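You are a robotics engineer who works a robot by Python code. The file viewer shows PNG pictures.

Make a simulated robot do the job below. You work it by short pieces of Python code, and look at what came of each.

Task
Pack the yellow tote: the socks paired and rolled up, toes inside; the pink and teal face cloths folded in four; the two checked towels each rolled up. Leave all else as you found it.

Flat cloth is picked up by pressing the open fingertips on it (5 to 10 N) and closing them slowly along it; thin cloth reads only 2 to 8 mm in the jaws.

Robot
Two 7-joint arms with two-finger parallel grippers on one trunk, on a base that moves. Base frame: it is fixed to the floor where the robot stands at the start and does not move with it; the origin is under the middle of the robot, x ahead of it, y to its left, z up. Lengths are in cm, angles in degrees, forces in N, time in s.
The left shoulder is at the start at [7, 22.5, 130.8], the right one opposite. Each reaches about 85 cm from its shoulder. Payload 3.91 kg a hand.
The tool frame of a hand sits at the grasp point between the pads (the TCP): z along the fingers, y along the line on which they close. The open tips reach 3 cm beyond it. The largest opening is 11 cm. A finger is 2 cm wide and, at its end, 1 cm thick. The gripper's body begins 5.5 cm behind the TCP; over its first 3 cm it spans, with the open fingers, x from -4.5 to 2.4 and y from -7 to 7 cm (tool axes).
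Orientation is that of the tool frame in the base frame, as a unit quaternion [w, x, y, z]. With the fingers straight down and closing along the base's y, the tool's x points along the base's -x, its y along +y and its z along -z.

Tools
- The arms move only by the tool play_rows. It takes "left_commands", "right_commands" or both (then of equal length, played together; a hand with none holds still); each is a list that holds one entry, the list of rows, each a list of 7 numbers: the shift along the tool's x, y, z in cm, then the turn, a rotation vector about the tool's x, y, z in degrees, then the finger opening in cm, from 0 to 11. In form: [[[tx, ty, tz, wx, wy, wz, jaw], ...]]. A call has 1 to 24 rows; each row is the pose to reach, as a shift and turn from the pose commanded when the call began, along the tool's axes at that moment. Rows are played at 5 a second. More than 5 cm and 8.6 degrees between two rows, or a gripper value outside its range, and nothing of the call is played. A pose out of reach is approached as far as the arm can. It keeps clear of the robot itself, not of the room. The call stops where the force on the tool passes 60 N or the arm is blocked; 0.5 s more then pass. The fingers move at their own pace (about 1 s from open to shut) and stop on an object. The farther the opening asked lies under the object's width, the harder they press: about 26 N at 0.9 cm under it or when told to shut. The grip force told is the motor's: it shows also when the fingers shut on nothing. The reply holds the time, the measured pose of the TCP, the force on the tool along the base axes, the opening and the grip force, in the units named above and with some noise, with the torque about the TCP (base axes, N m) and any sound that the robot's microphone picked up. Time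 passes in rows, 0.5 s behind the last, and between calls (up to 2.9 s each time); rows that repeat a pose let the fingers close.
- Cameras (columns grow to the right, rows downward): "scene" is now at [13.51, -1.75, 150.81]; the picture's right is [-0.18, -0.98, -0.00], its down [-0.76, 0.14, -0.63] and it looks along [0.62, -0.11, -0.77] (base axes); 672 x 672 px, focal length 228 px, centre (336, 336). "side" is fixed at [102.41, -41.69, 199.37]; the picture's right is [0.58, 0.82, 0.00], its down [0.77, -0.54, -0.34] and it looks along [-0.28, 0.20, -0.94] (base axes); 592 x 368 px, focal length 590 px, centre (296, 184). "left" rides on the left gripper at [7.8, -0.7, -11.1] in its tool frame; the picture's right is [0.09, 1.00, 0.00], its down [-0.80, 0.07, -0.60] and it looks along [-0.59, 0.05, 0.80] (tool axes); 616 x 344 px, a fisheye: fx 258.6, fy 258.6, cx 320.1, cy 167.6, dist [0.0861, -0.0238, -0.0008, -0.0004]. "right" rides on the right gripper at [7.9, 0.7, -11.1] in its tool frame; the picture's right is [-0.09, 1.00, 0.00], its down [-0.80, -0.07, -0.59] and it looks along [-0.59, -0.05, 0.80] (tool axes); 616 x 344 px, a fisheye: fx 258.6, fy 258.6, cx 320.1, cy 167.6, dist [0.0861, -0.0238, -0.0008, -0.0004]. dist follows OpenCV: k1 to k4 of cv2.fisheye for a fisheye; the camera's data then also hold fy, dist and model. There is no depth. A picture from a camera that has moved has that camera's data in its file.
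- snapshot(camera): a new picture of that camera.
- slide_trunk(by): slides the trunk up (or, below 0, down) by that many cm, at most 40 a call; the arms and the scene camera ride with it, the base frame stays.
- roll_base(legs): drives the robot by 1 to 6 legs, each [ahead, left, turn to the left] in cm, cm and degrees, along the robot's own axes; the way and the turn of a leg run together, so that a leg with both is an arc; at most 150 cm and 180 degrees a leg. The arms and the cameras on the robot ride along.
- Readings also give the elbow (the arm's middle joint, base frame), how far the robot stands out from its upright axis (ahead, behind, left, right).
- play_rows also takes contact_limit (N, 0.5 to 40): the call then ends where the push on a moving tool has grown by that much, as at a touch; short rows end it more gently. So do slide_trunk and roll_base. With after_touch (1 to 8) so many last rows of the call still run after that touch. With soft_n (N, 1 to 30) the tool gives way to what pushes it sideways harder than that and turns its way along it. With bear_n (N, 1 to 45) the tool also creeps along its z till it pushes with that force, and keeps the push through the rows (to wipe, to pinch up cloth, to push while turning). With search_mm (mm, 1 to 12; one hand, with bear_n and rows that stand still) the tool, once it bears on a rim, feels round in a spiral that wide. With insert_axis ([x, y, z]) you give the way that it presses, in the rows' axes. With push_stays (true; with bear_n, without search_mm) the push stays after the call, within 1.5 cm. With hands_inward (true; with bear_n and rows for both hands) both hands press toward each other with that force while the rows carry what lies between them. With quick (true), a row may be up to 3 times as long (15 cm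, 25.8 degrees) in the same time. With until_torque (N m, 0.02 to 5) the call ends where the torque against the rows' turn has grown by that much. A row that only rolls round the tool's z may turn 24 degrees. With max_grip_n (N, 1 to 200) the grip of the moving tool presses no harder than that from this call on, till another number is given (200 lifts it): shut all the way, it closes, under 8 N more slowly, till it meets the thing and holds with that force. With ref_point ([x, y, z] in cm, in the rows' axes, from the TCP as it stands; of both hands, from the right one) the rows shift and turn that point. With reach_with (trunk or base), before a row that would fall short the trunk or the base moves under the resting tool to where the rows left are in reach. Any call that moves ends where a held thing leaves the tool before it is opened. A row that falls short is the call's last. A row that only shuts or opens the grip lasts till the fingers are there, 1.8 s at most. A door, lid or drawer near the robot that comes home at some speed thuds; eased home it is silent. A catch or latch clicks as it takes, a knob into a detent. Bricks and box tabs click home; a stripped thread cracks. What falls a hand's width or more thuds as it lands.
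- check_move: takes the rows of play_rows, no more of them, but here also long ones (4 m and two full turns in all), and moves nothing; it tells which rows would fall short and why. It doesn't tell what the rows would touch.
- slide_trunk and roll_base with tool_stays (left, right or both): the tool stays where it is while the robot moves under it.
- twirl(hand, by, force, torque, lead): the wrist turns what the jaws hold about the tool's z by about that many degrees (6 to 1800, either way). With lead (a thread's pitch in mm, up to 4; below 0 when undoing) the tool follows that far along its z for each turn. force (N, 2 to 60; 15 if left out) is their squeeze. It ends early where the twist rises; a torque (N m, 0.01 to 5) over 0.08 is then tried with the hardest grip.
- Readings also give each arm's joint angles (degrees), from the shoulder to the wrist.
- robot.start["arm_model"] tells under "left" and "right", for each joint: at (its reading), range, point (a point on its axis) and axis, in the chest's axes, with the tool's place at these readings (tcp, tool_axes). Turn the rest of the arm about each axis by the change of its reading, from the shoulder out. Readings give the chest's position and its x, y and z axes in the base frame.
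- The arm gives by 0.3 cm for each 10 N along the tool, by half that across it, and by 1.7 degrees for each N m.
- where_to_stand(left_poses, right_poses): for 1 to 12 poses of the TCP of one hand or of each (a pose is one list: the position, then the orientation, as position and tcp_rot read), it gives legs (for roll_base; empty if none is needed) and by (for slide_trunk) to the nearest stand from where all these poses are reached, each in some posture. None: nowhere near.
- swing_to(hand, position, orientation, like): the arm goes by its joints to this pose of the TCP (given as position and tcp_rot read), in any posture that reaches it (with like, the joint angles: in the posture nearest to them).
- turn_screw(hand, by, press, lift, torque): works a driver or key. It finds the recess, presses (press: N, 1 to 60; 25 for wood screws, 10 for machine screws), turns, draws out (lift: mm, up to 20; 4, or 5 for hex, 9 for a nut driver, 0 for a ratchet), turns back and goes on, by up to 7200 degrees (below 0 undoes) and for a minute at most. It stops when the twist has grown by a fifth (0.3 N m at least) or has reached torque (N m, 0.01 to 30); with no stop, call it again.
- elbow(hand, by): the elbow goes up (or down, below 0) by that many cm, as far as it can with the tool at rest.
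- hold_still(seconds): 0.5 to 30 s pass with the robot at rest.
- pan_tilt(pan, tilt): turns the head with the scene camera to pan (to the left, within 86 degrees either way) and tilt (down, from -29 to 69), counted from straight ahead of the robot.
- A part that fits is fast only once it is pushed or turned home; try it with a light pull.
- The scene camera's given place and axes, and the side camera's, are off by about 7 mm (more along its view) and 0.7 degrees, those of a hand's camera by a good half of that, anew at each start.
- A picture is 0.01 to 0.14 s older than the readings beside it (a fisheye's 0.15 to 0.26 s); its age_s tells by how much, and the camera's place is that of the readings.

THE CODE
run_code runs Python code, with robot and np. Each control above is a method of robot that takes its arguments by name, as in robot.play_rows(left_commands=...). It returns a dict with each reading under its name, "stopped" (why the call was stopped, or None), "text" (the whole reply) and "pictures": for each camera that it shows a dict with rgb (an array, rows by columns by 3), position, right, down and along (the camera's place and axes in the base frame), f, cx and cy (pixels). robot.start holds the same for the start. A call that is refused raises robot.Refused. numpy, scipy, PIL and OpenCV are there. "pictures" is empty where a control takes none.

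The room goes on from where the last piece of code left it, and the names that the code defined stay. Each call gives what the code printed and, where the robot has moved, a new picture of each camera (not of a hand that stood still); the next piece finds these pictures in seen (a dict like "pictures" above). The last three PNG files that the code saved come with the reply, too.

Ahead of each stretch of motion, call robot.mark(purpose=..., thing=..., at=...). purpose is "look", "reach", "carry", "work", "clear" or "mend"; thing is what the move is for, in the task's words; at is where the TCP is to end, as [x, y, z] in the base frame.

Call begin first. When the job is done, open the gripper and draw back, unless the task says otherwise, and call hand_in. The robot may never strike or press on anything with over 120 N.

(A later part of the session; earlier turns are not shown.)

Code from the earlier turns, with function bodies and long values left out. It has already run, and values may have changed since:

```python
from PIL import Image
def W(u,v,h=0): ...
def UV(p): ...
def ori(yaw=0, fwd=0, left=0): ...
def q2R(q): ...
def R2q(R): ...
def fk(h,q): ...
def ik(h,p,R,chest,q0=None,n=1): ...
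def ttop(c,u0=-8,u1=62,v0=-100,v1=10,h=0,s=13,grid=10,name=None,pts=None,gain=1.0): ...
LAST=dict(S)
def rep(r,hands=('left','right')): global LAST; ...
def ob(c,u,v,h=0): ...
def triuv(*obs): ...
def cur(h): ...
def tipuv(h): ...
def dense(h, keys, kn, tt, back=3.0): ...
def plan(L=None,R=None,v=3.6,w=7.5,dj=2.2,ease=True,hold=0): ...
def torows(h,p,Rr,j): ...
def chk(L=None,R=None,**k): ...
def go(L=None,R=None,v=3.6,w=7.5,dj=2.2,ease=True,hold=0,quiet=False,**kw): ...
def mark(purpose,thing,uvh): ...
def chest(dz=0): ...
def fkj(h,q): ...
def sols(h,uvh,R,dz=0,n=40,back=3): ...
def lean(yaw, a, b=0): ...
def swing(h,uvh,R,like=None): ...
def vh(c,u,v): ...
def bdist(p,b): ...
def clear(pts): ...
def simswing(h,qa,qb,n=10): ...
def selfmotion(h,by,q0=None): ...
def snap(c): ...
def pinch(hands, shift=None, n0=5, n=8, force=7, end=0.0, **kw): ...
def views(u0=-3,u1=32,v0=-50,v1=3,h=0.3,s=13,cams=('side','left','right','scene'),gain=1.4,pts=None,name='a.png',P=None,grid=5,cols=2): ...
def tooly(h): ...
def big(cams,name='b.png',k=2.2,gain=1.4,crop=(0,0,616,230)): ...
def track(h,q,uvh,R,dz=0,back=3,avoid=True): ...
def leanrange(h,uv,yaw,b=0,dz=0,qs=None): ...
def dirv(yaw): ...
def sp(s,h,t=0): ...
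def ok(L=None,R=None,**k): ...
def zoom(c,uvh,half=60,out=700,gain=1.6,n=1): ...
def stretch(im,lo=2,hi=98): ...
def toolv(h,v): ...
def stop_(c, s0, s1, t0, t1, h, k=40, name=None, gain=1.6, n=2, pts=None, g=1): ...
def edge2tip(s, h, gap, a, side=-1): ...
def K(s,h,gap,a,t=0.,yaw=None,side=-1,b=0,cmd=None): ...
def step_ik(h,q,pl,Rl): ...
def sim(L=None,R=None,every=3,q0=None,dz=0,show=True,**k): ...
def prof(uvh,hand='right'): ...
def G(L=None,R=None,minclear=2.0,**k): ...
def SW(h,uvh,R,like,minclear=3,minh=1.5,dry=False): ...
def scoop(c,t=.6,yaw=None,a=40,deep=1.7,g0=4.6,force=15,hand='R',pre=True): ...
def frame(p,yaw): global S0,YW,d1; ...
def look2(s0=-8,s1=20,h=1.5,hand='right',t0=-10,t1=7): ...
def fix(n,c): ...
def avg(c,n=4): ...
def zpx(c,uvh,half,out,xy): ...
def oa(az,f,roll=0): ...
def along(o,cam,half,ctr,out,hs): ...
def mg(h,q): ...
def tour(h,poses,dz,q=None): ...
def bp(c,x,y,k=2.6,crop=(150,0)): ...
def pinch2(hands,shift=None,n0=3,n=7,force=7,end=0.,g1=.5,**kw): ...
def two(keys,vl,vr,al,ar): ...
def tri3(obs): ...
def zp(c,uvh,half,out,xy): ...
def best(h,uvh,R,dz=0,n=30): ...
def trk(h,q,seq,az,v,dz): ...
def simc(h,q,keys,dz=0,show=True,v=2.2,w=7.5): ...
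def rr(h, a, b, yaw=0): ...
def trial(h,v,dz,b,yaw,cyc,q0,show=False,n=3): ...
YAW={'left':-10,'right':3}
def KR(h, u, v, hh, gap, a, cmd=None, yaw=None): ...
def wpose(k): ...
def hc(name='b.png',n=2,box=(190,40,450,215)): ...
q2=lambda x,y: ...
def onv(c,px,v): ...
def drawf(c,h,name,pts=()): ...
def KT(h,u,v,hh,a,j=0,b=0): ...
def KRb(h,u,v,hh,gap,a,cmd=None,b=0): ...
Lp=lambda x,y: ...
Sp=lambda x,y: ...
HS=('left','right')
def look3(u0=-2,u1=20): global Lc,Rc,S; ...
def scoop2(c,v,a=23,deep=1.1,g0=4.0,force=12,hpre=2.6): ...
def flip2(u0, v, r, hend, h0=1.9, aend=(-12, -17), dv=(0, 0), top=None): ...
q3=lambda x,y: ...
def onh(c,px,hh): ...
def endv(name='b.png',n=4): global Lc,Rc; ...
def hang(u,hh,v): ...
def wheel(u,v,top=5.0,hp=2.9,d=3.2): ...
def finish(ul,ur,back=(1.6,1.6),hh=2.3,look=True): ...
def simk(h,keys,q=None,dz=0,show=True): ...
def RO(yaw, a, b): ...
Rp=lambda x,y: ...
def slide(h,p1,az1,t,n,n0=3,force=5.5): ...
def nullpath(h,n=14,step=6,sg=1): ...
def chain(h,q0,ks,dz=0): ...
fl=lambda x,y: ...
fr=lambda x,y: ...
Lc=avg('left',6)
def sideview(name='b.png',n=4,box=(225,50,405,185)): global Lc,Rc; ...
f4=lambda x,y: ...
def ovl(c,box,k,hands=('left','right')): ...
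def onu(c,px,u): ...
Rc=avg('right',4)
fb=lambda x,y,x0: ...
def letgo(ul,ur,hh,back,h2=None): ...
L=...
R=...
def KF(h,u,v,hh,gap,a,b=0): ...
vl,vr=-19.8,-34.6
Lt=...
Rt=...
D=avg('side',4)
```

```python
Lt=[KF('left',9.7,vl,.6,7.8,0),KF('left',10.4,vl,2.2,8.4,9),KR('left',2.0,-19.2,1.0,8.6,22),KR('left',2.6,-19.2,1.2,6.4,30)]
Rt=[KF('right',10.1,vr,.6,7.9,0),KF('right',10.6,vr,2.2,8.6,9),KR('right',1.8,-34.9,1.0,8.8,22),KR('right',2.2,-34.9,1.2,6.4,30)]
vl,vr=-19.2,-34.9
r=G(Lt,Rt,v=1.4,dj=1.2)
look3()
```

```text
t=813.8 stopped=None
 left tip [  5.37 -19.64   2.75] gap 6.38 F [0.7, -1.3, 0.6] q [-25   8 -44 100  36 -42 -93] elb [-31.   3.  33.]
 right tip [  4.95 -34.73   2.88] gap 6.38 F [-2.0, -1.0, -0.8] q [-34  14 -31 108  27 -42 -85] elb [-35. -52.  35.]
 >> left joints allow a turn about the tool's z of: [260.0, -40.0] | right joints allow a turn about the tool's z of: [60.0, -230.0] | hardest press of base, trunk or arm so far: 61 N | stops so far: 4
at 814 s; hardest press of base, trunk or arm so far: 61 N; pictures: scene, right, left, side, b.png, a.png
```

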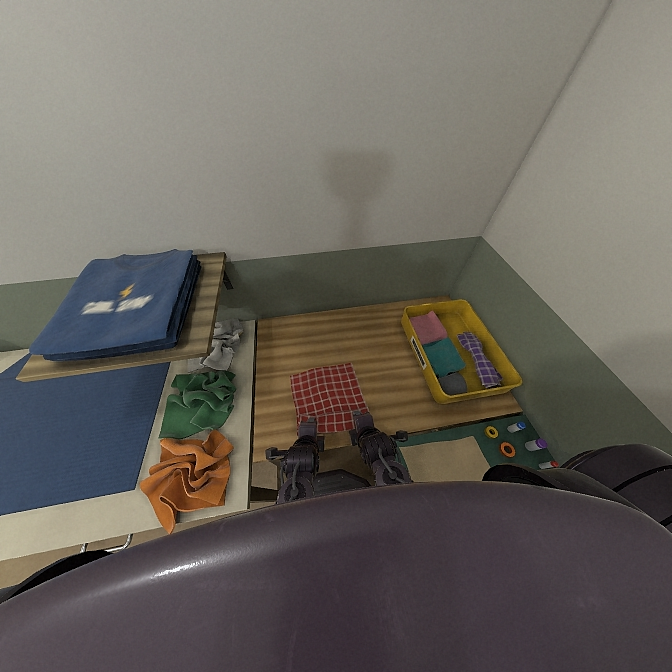

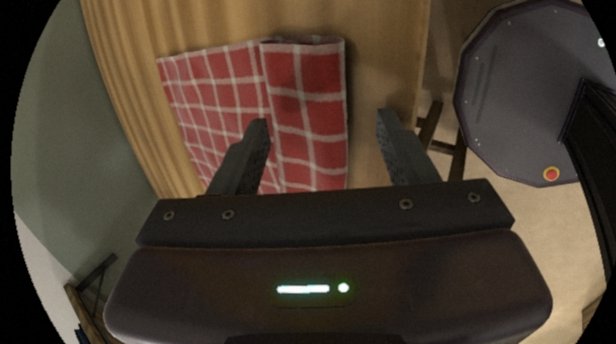

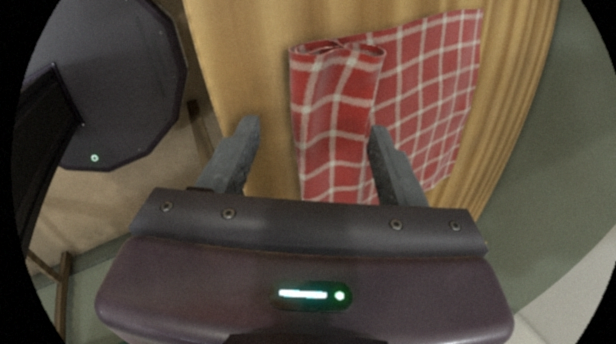

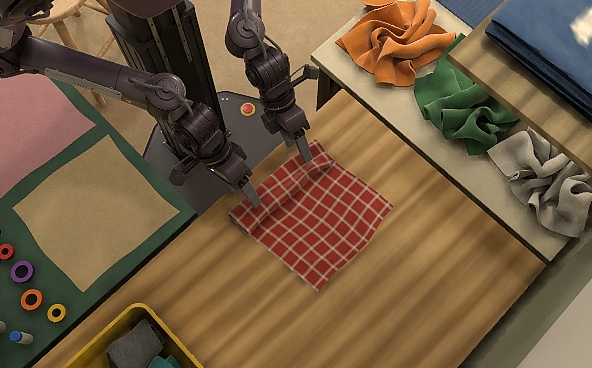

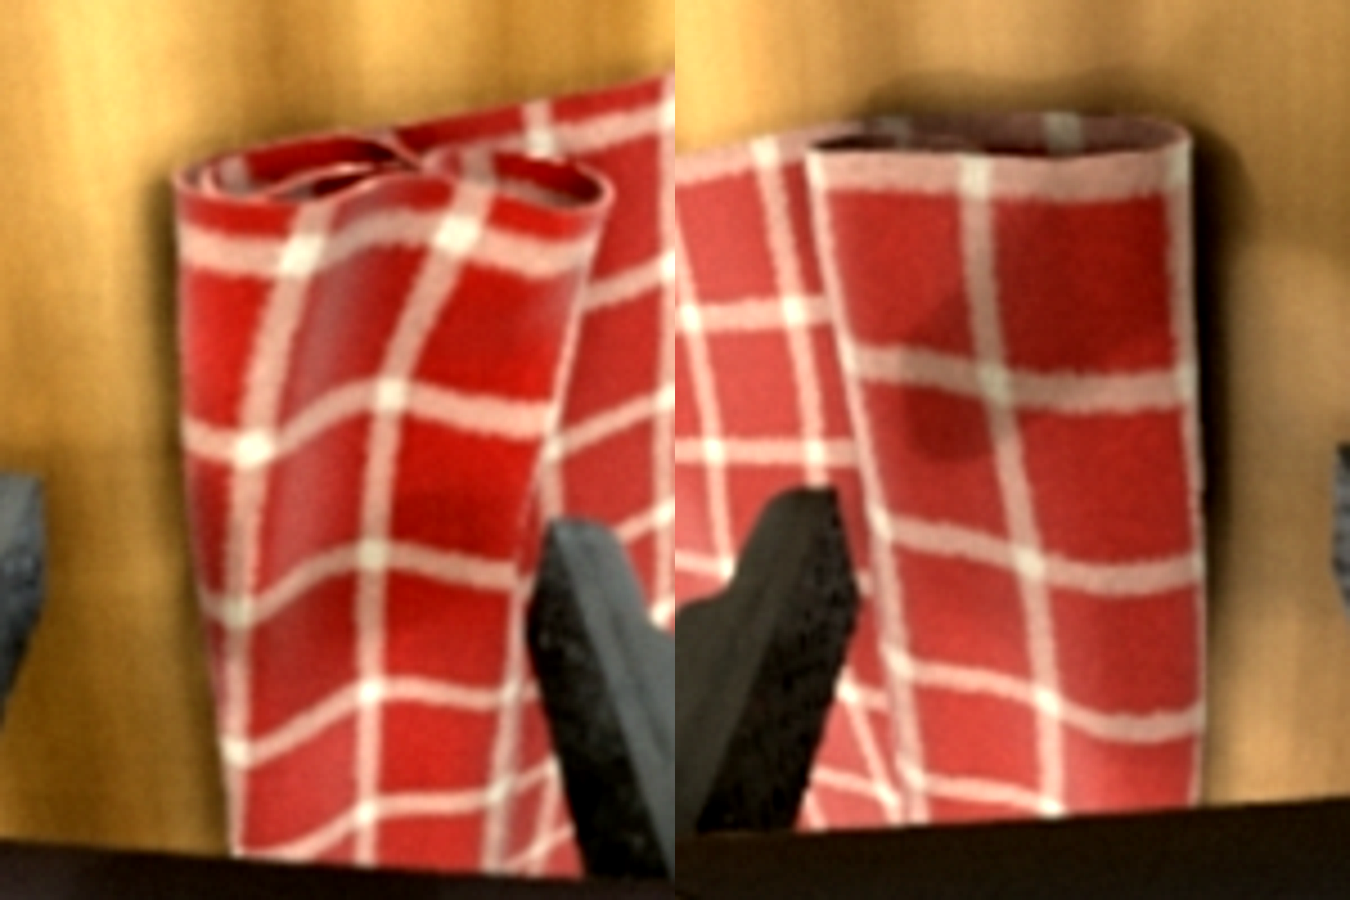

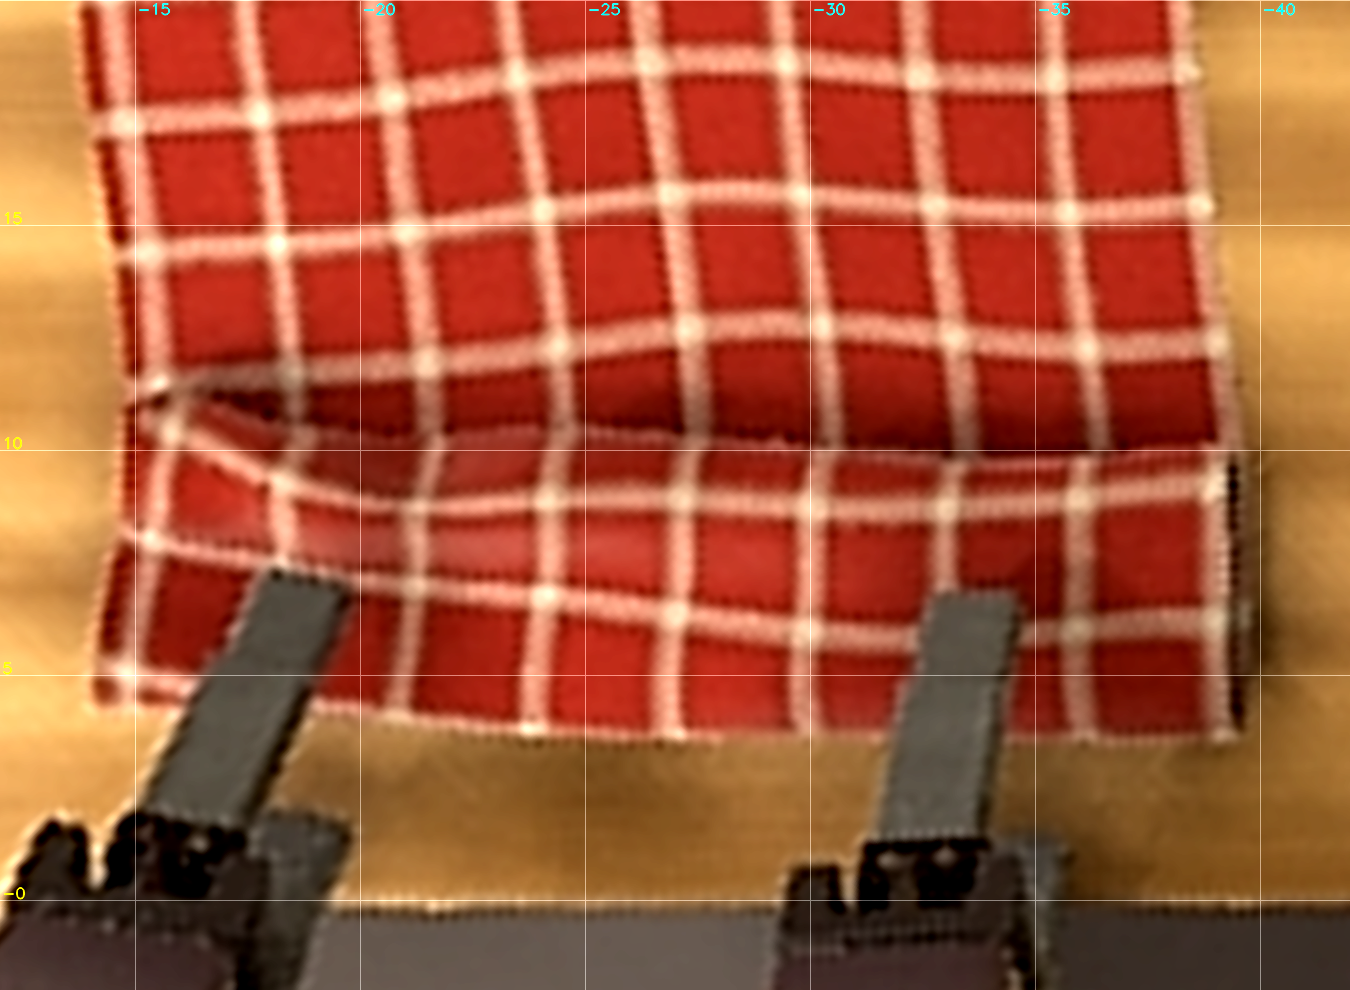

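```python
print(onh(Lc,fb(185,440,250),1.1),onh(Lc,fb(200,600,250),1.1),onh(Rc,fb(1195-675,385,230),1.1),onh(Rc,fb(1200-675,565,230),1.1))
def scoop3(c,v,a=33,deep=1.3,g0=4.6,force=14,pre=True,hpre=3.2):
    h0=np.sin(np.radians(a))+.11;A={};B={}
    for i,h in enumerate(HS):
        A[h]=([KR(h,c[i]-1.6,v[i],hpre,g0,a-2)] if pre else [])+[KR(h,c[i]-.7,v[i],h0,g0,a-1)]
        B[h]=[KR(h,c[i]+deep*.3,v[i],h0,g0*.72,a-1),KR(h,c[i]+deep,v[i],h0+.02,1.5,a+1),KR(h,c[i]+deep,v[i],h0+.02,1.2,a+1,cmd=0)]
    mark('reach','red checked towel: rear bend of the roll',((c[0]+c[1])/2,(v[0]+v[1])/2,1))
    G(A['left'],A['right'],v=2.2,quiet=True)
    r=go(B['left'],B['right'],v=.8,dj=.8,hold=2,max_grip_n=force,ease=False)
    print('grip',LAST['left_grip_force'],LAST['right_grip_force']);return r
r=scoop3((4.5,3.95),(vl,vr),g0=4.9,pre=False)
sideview(box=(235,20,415,185))
```

```text
[  4.35 -18.11   1.1 ] [  4.21 -20.8    1.1 ] [  3.99 -36.93   1.1 ] [  3.89 -34.09   1.1 ]
t=818.4 stopped=None
 left tip [  6.3  -19.25   1.01] gap 0.35 F [-0.3, -2.1, 0.8] q [-25   9 -43  96  33 -35 -88] elb [-31.   3.  33.]
 right tip [  5.71 -34.87   1.09] gap 1.13 F [-2.2, 0.2, -0.4] q [-33  14 -31 103  26 -34 -82] elb [-34. -51.  35.]
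 >> left joints allow a turn about the tool's z of: [250.0, -50.0] | right joints allow a turn about the tool's z of: [60.0, -210.0] | hardest press of base, trunk or arm so far: 61 N | stops so far: 4
grip 13.5 12.4
at 818 s; hardest press of base, trunk or arm so far: 61 N; pictures: scene, right, left, side, b.png
```

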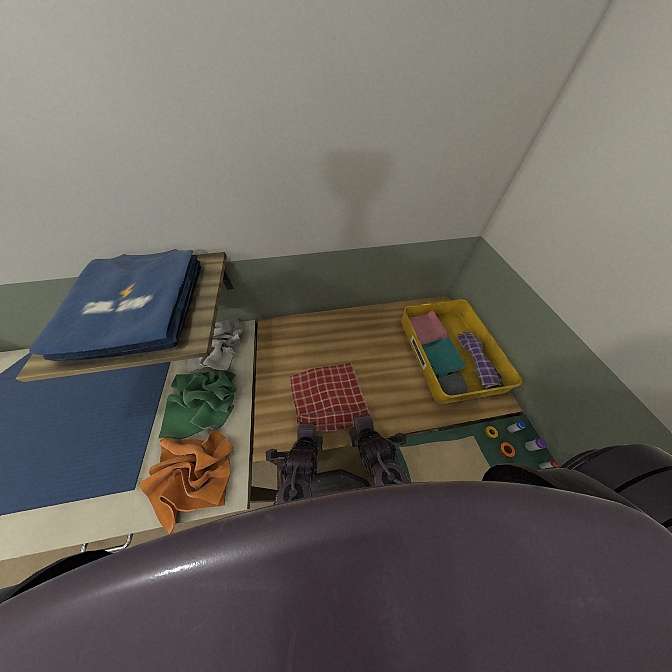

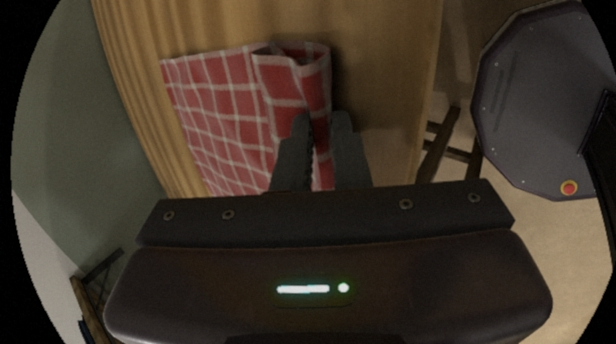

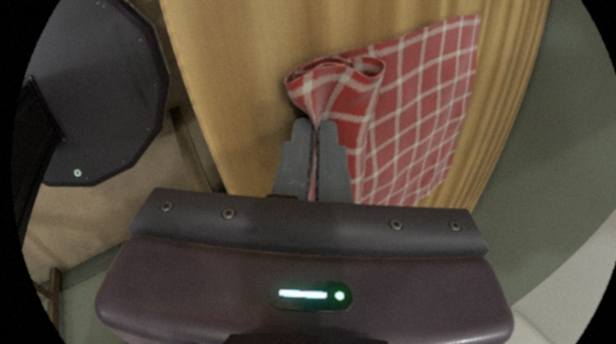

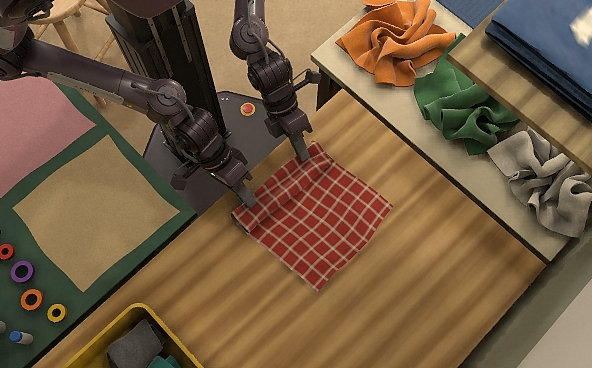

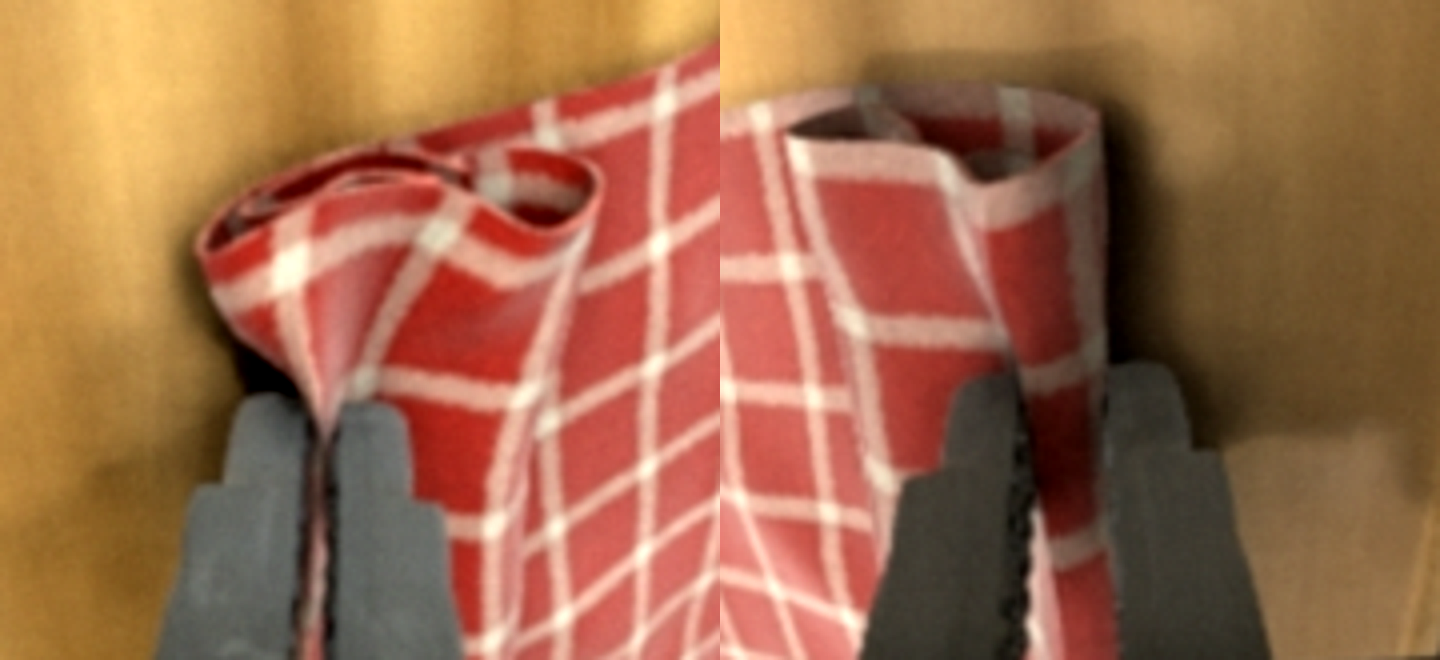

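```python
def wheel2(u0,top,uend,hend=2.8,aend=(-11,-17)):
    t=[tipuv(h) for h in HS];K_=[]
    for i,h in enumerate(HS):
        l=h=='left';u=u0[i];T=top[i];e=uend[i]
        ks=[(t[i][0]-2,2.4,27,0),(u-.7,T-1,10,-1),(u-.2,T-.1,-7,-2.5),(u+1,T,-15 if l else -20,-3.5),(u+(e-u)*.5,T-.25,-15 if l else -20,-3.5),(u+(e-u)*.82,T-1.2,-13 if l else -19,-3),(e,hend,aend[i],-3)]
        K_.append([KT(h,uu,(vl,vr)[i],z,a,0,b if l else 0) for uu,z,a,b in ks])
    mark('work','red checked towel: roll',((uend[0]+uend[1])/2,(vl+vr)/2,hend))
    return G(K_[0],K_[1],v=1.25,w=7)
r=wheel2((3.4,3.2),(5.3,5.1),(10.0,9.8))
sideview(box=(235,20,415,185))
D=avg('side',4);Image.fromarray(stretch(ttop(D,-4,34,-43,-12,0.5,28,5))).save('a.png')
```

```text
t=821.9 stopped=None
 left tip [ 10.06 -19.18   2.75] gap 0.32 F [-1.2, -1.5, 2.5] q [   6   -5  -40   74   47  -94 -107] elb [-15.  -4.  31.]
 right tip [  9.83 -34.83   2.76] gap 1.10 F [-2.3, -1.1, 0.2] q [   0   -1  -19   83   19 -100  -93] elb [-18. -44.  30.]
 >> left joints allow a turn about the tool's z of: [170.0, -20.0] | right joints allow a turn about the tool's z of: [70.0, -140.0] | hardest press of base, trunk or arm so far: 61 N | stops so far: 4
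at 822 s; hardest press of base, trunk or arm so far: 61 N; pictures: scene, right, left, side, b.png, a.png
```

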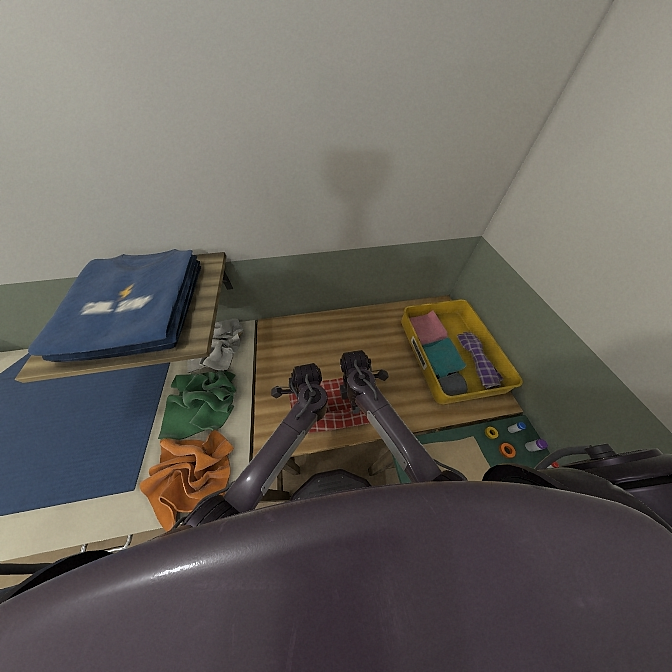

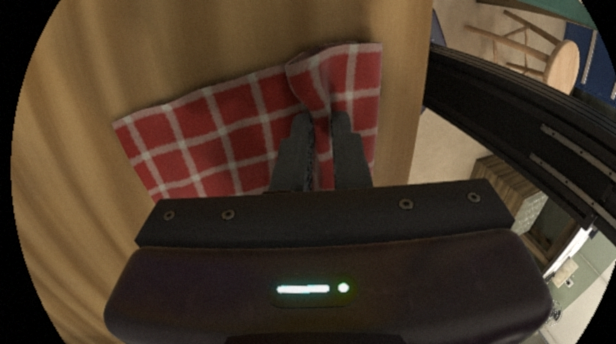

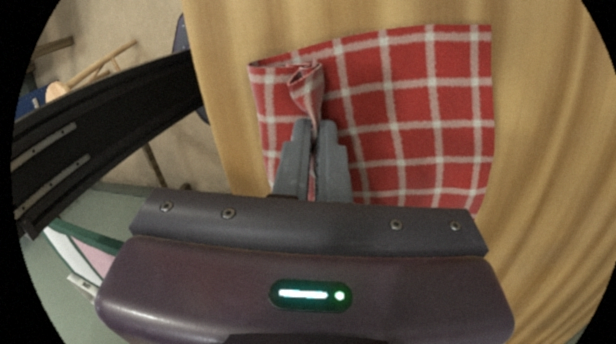

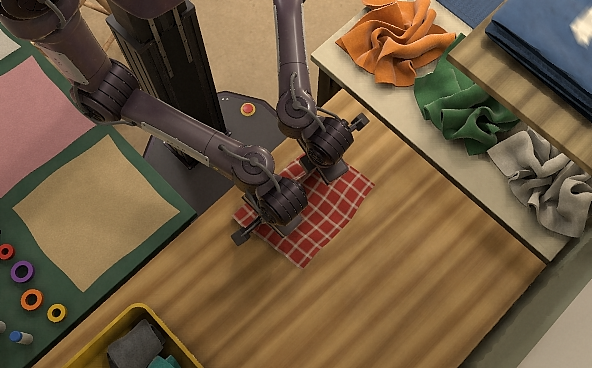

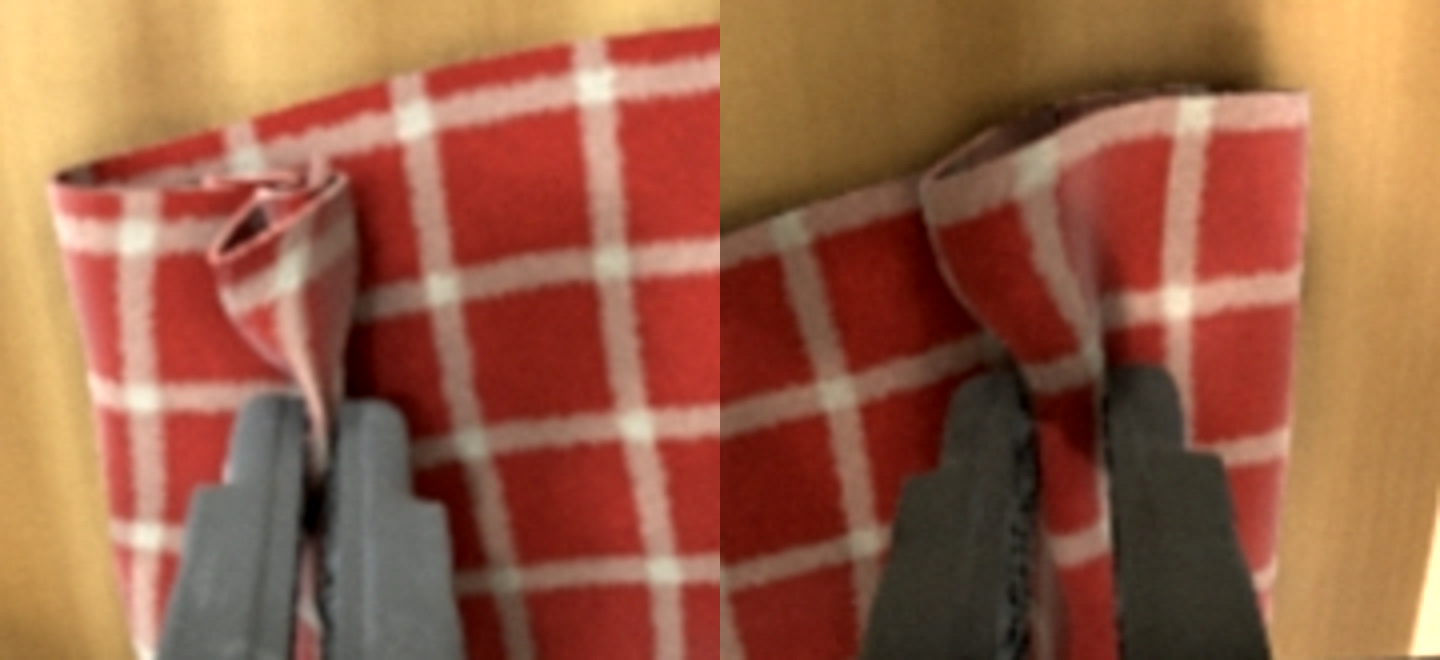

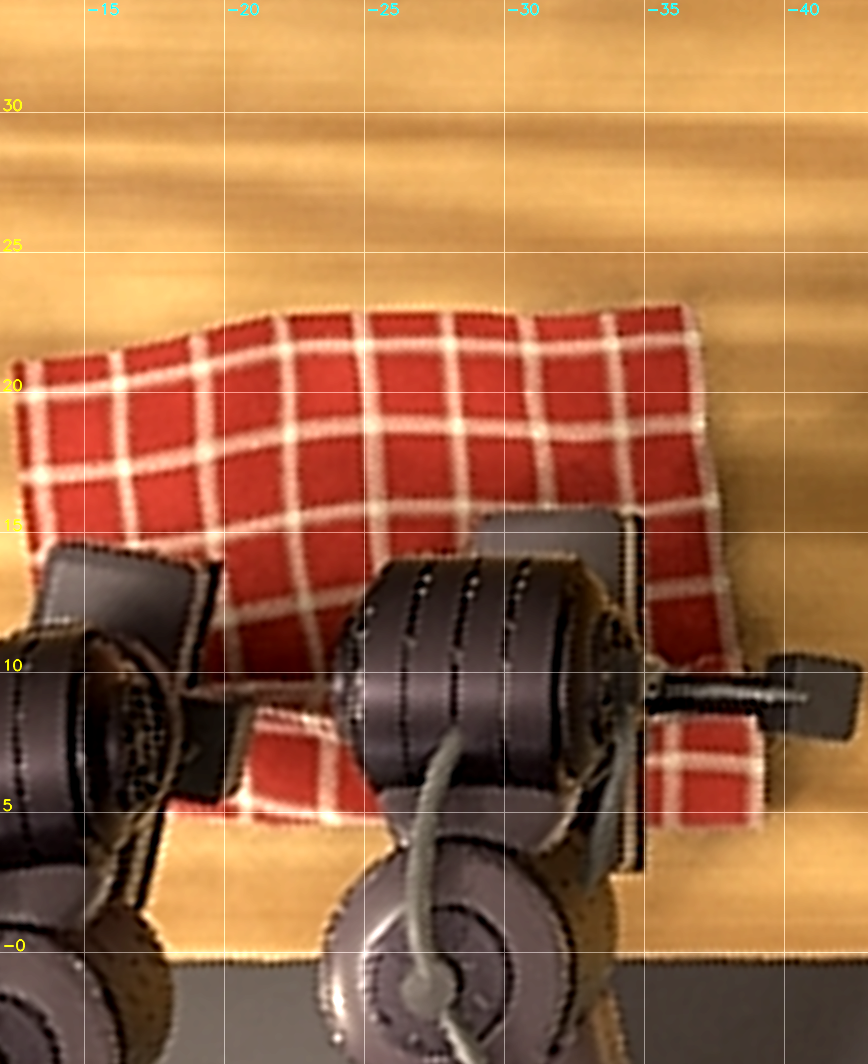

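```python
L=[KRb('left',10.2,vl,2.5,2.0,-7,None,-2.5),KRb('left',11.2,vl,2.3,2.7,-1,None,-1.5),KRb('left',10.4,vl,5.6,3.4,7,None,-1),KRb('left',2.8,vl,5.6,4.6,26)]
R=[KRb('right',9.5,vr,2.5,2.3,-12),KRb('right',10.3,vr,2.4,2.9,-4),KRb('right',9.7,vr,5.6,3.5,5),KRb('right',2.6,vr,5.6,4.6,26)]
mark('clear','red checked towel',(4.7,-27,6.6))
G(L[:2],R[:2],v=.9,dj=.8,quiet=True,ease=False)
r=G(L[2:],R[2:],v=2.2)
look3()
```

```text
t=826.6 stopped=None
 left tip [  4.89 -19.46   6.54] gap 4.47 F [0.6, -2.1, 0.9] q [ -29    4  -42  108   43  -49 -106] elb [-33.   1.  33.]
 right tip [  4.66 -34.74   6.66] gap 4.52 F [-0.2, 1.0, 0.3] q [-34  15 -32 116  32 -52 -90] elb [-35. -52.  35.]
 >> left joints allow a turn about the tool's z of: [270.0, -30.0] | right joints allow a turn about the tool's z of: [50.0, -250.0] | hardest press of base, trunk or arm so far: 61 N | stops so far: 4
at 827 s; hardest press of base, trunk or arm so far: 61 N; pictures: scene, right, left, side, b.png, a.png
```

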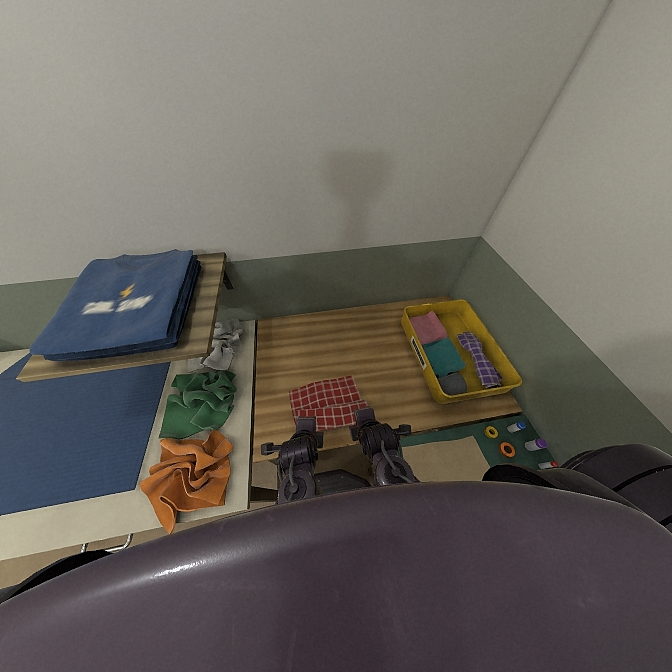

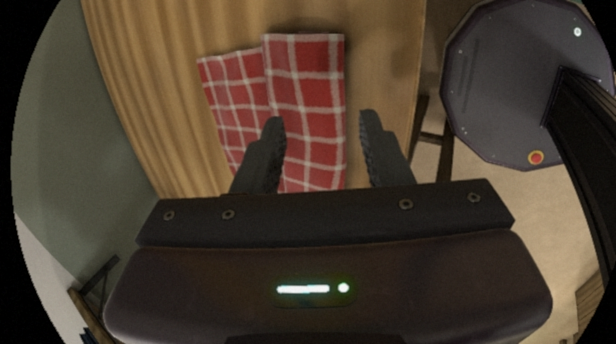

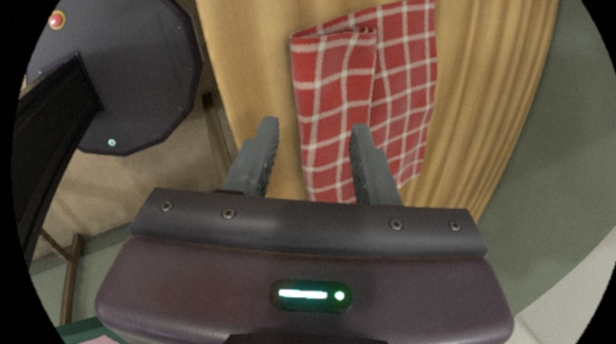

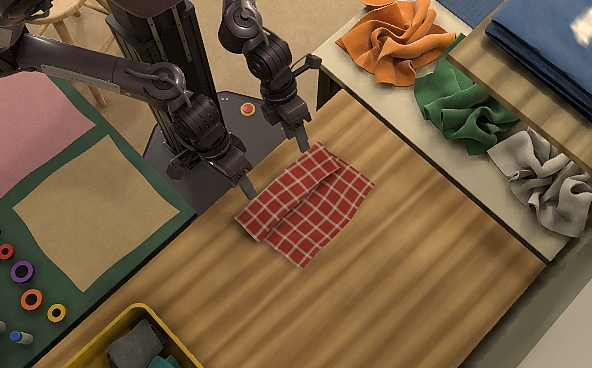

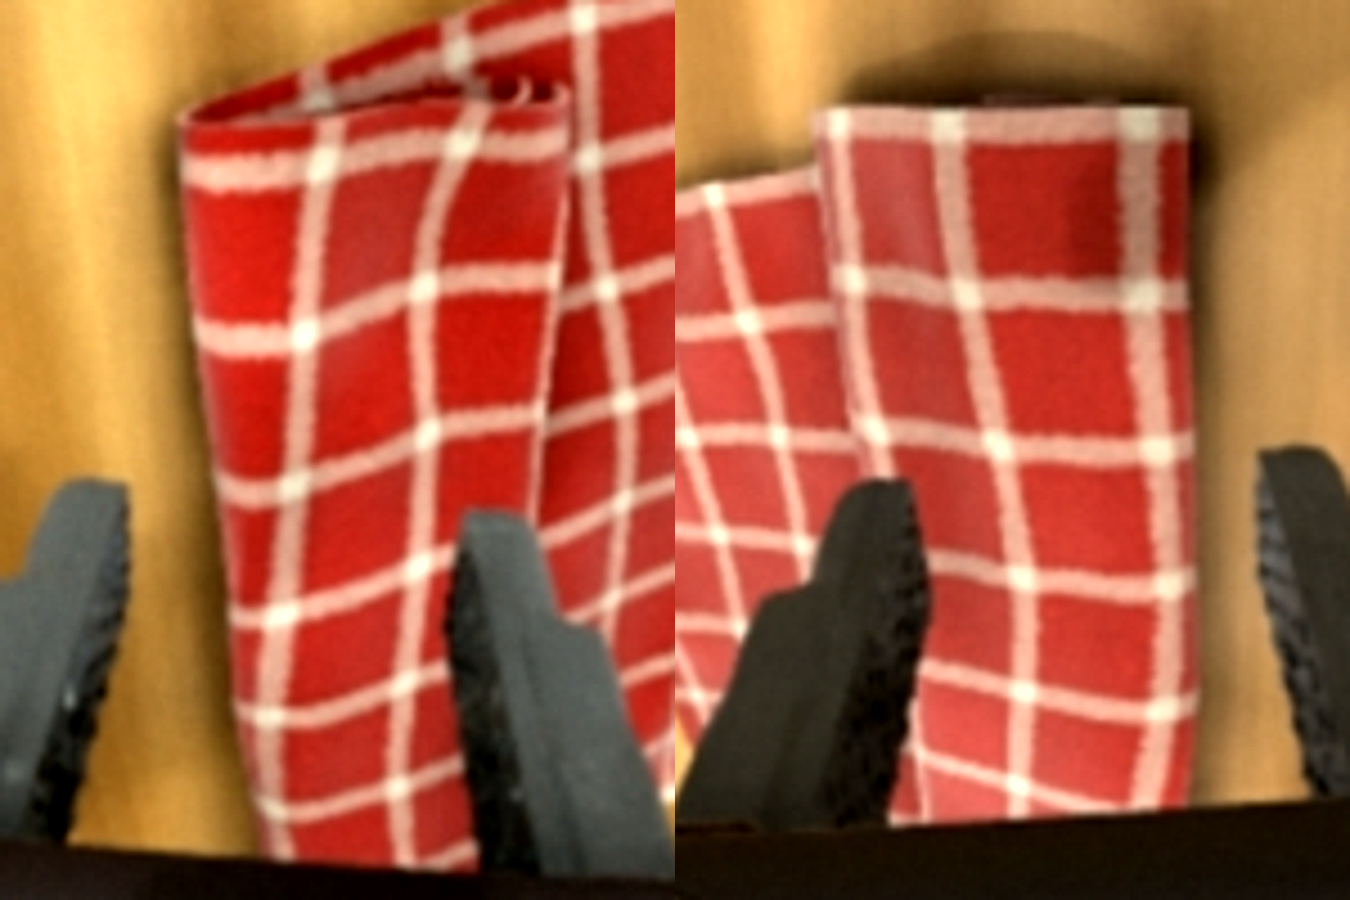

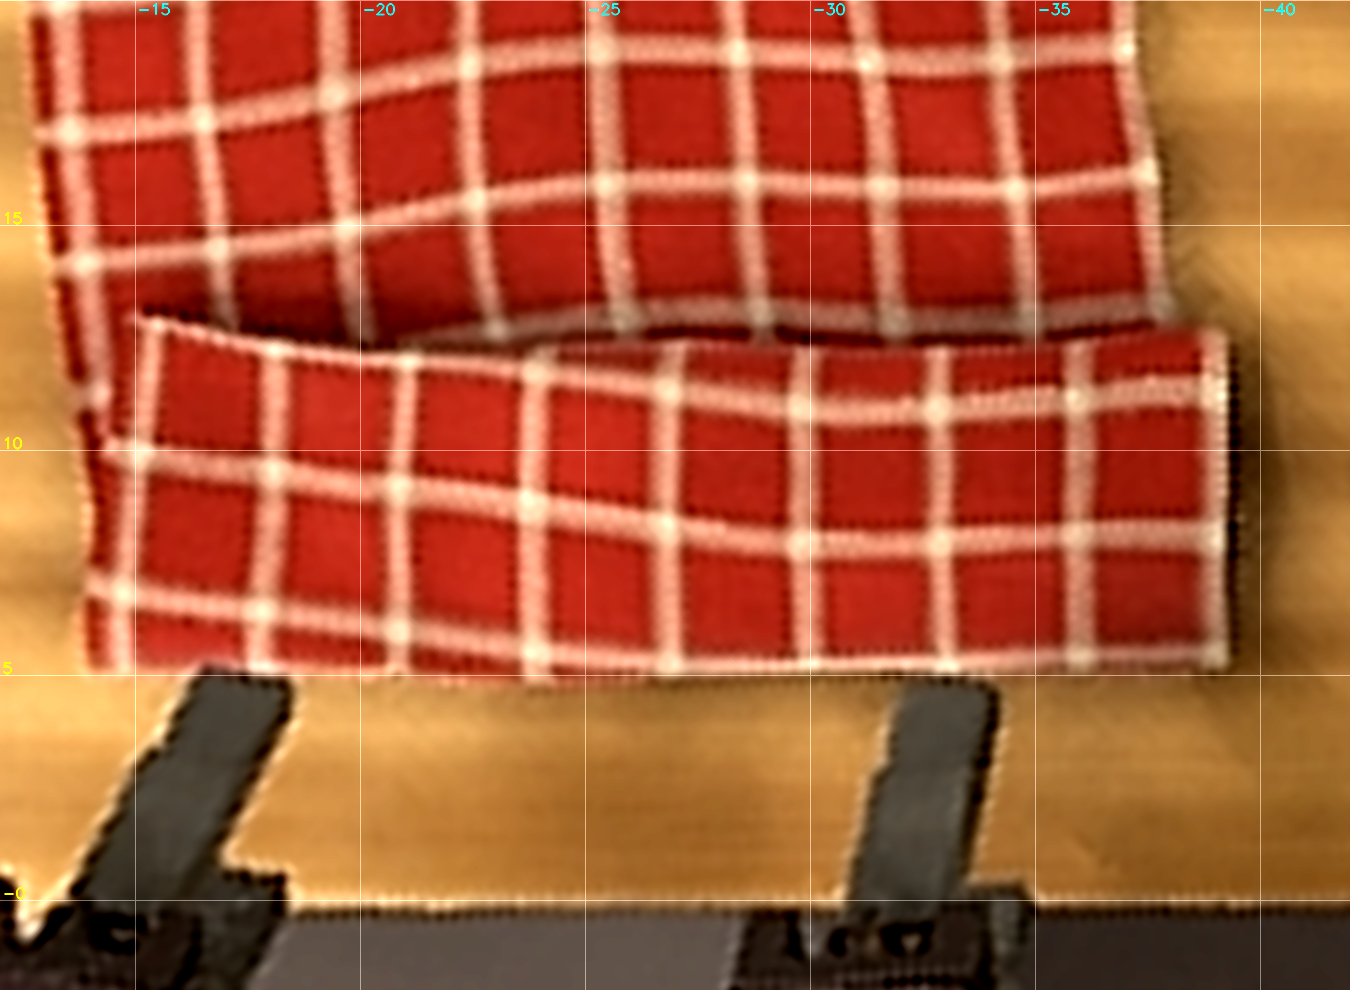

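```python
vl,vr=-19.4,-34.2
Lt=[KF('left',11.8,vl,6.3,7.5,13),KF('left',13.7,vl,3.6,10,2),KF('left',13.5,vl,.6,10,0)]
Rt=[KF('right',11.8,vr,6.3,7.5,13),KF('right',13.7,vr,3.6,10,2),KF('right',13.5,vr,.6,10,0)]
Lp=[KF('left',9.7,vl,.6,7.8,0),KF('left',10.4,vl,2.3,8.4,9),KR('left',1.8,-18.8,1.0,8.7,22),KR('left',2.2,-18.8,1.2,6.4,30)]
Rp=[KF('right',10.1,vr,.6,8.0,0),KF('right',10.6,vr,2.3,8.6,9),KR('right',1.8,-34.4,1.0,8.9,22),KR('right',2.2,-34.4,1.2,6.4,30)]
print(ok(Lt+Lp,Rt+Rp,v=2));o=sim(Lt+Lp,Rt+Rp,v=2,every=4)
mark('work','red checked towel: tighten the roll',(6,-26.8,0.6))
G(Lt,Rt,v=2,quiet=True)
G(Lp[:1],Rp[:1],v=.9,dj=.8,ease=False,quiet=True)
r=G(Lp[1:],Rp[1:],v=1.4,dj=1.2)
vl,vr=-18.8,-34.4
look3()
```

```text
12 rows: every row is in reach
l 0 err 0.0 [ -26    2  -41  106   44  -53 -108] elb [-32.   0.  33.] (16.6, 'table', 4)
l 4 err 0.0 [ -6  -2 -36  87  35 -81 -99] elb [-22.  -2.  30.] (13.6, 'table', 4)
l 8 err 0.0 [-15   5 -41  96  32 -67 -92] elb [-27.   2.  31.] (13.1, 'table', 4)
l 11 err 0.0 [-23  12 -47 100  37 -44 -88] elb [-30.   5.  33.] (12.1, 'table', 4)
left worst (12.1, 'table', 4)
r 0 err 0.0 [-31  14 -30 114  30 -56 -90] elb [-34. -51.  34.] (12.6, 'Rshelf', 1)
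r 4 err 0.0 [-13   2 -22  95  22 -81 -93] elb [-25. -45.  31.] (13.6, 'table', 4)
r 8 err 0.0 [-24   5 -24 103  24 -65 -92] elb [-31. -47.  32.] (13.1, 'table', 4)
r 11 err 0.0 [-35  10 -28 107  26 -40 -89] elb [-36. -49.  35.] (12.1, 'table', 4)
right worst (12.1, 'table', 4)
t=832.9 stopped=None
 left tip [  4.96 -19.31   2.82] gap 6.44 F [0.1, -2.6, 1.1] q [ -32    0  -35  101   33  -38 -103] elb [-35.  -1.  34.]
 right tip [  4.85 -34.26   2.88] gap 6.64 F [-0.1, 1.5, -0.3] q [-36  10 -29 108  27 -40 -89] elb [-35. -50.  35.]
 >> left joints allow a turn about the tool's z of: [260.0, -10.0] | right joints allow a turn about the tool's z of: [50.0, -240.0] | hardest press of base, trunk or arm so far: 61 N | stops so far: 4
at 833 s; hardest press of base, trunk or arm so far: 61 N; pictures: scene, right, left, side, b.png, a.png
```

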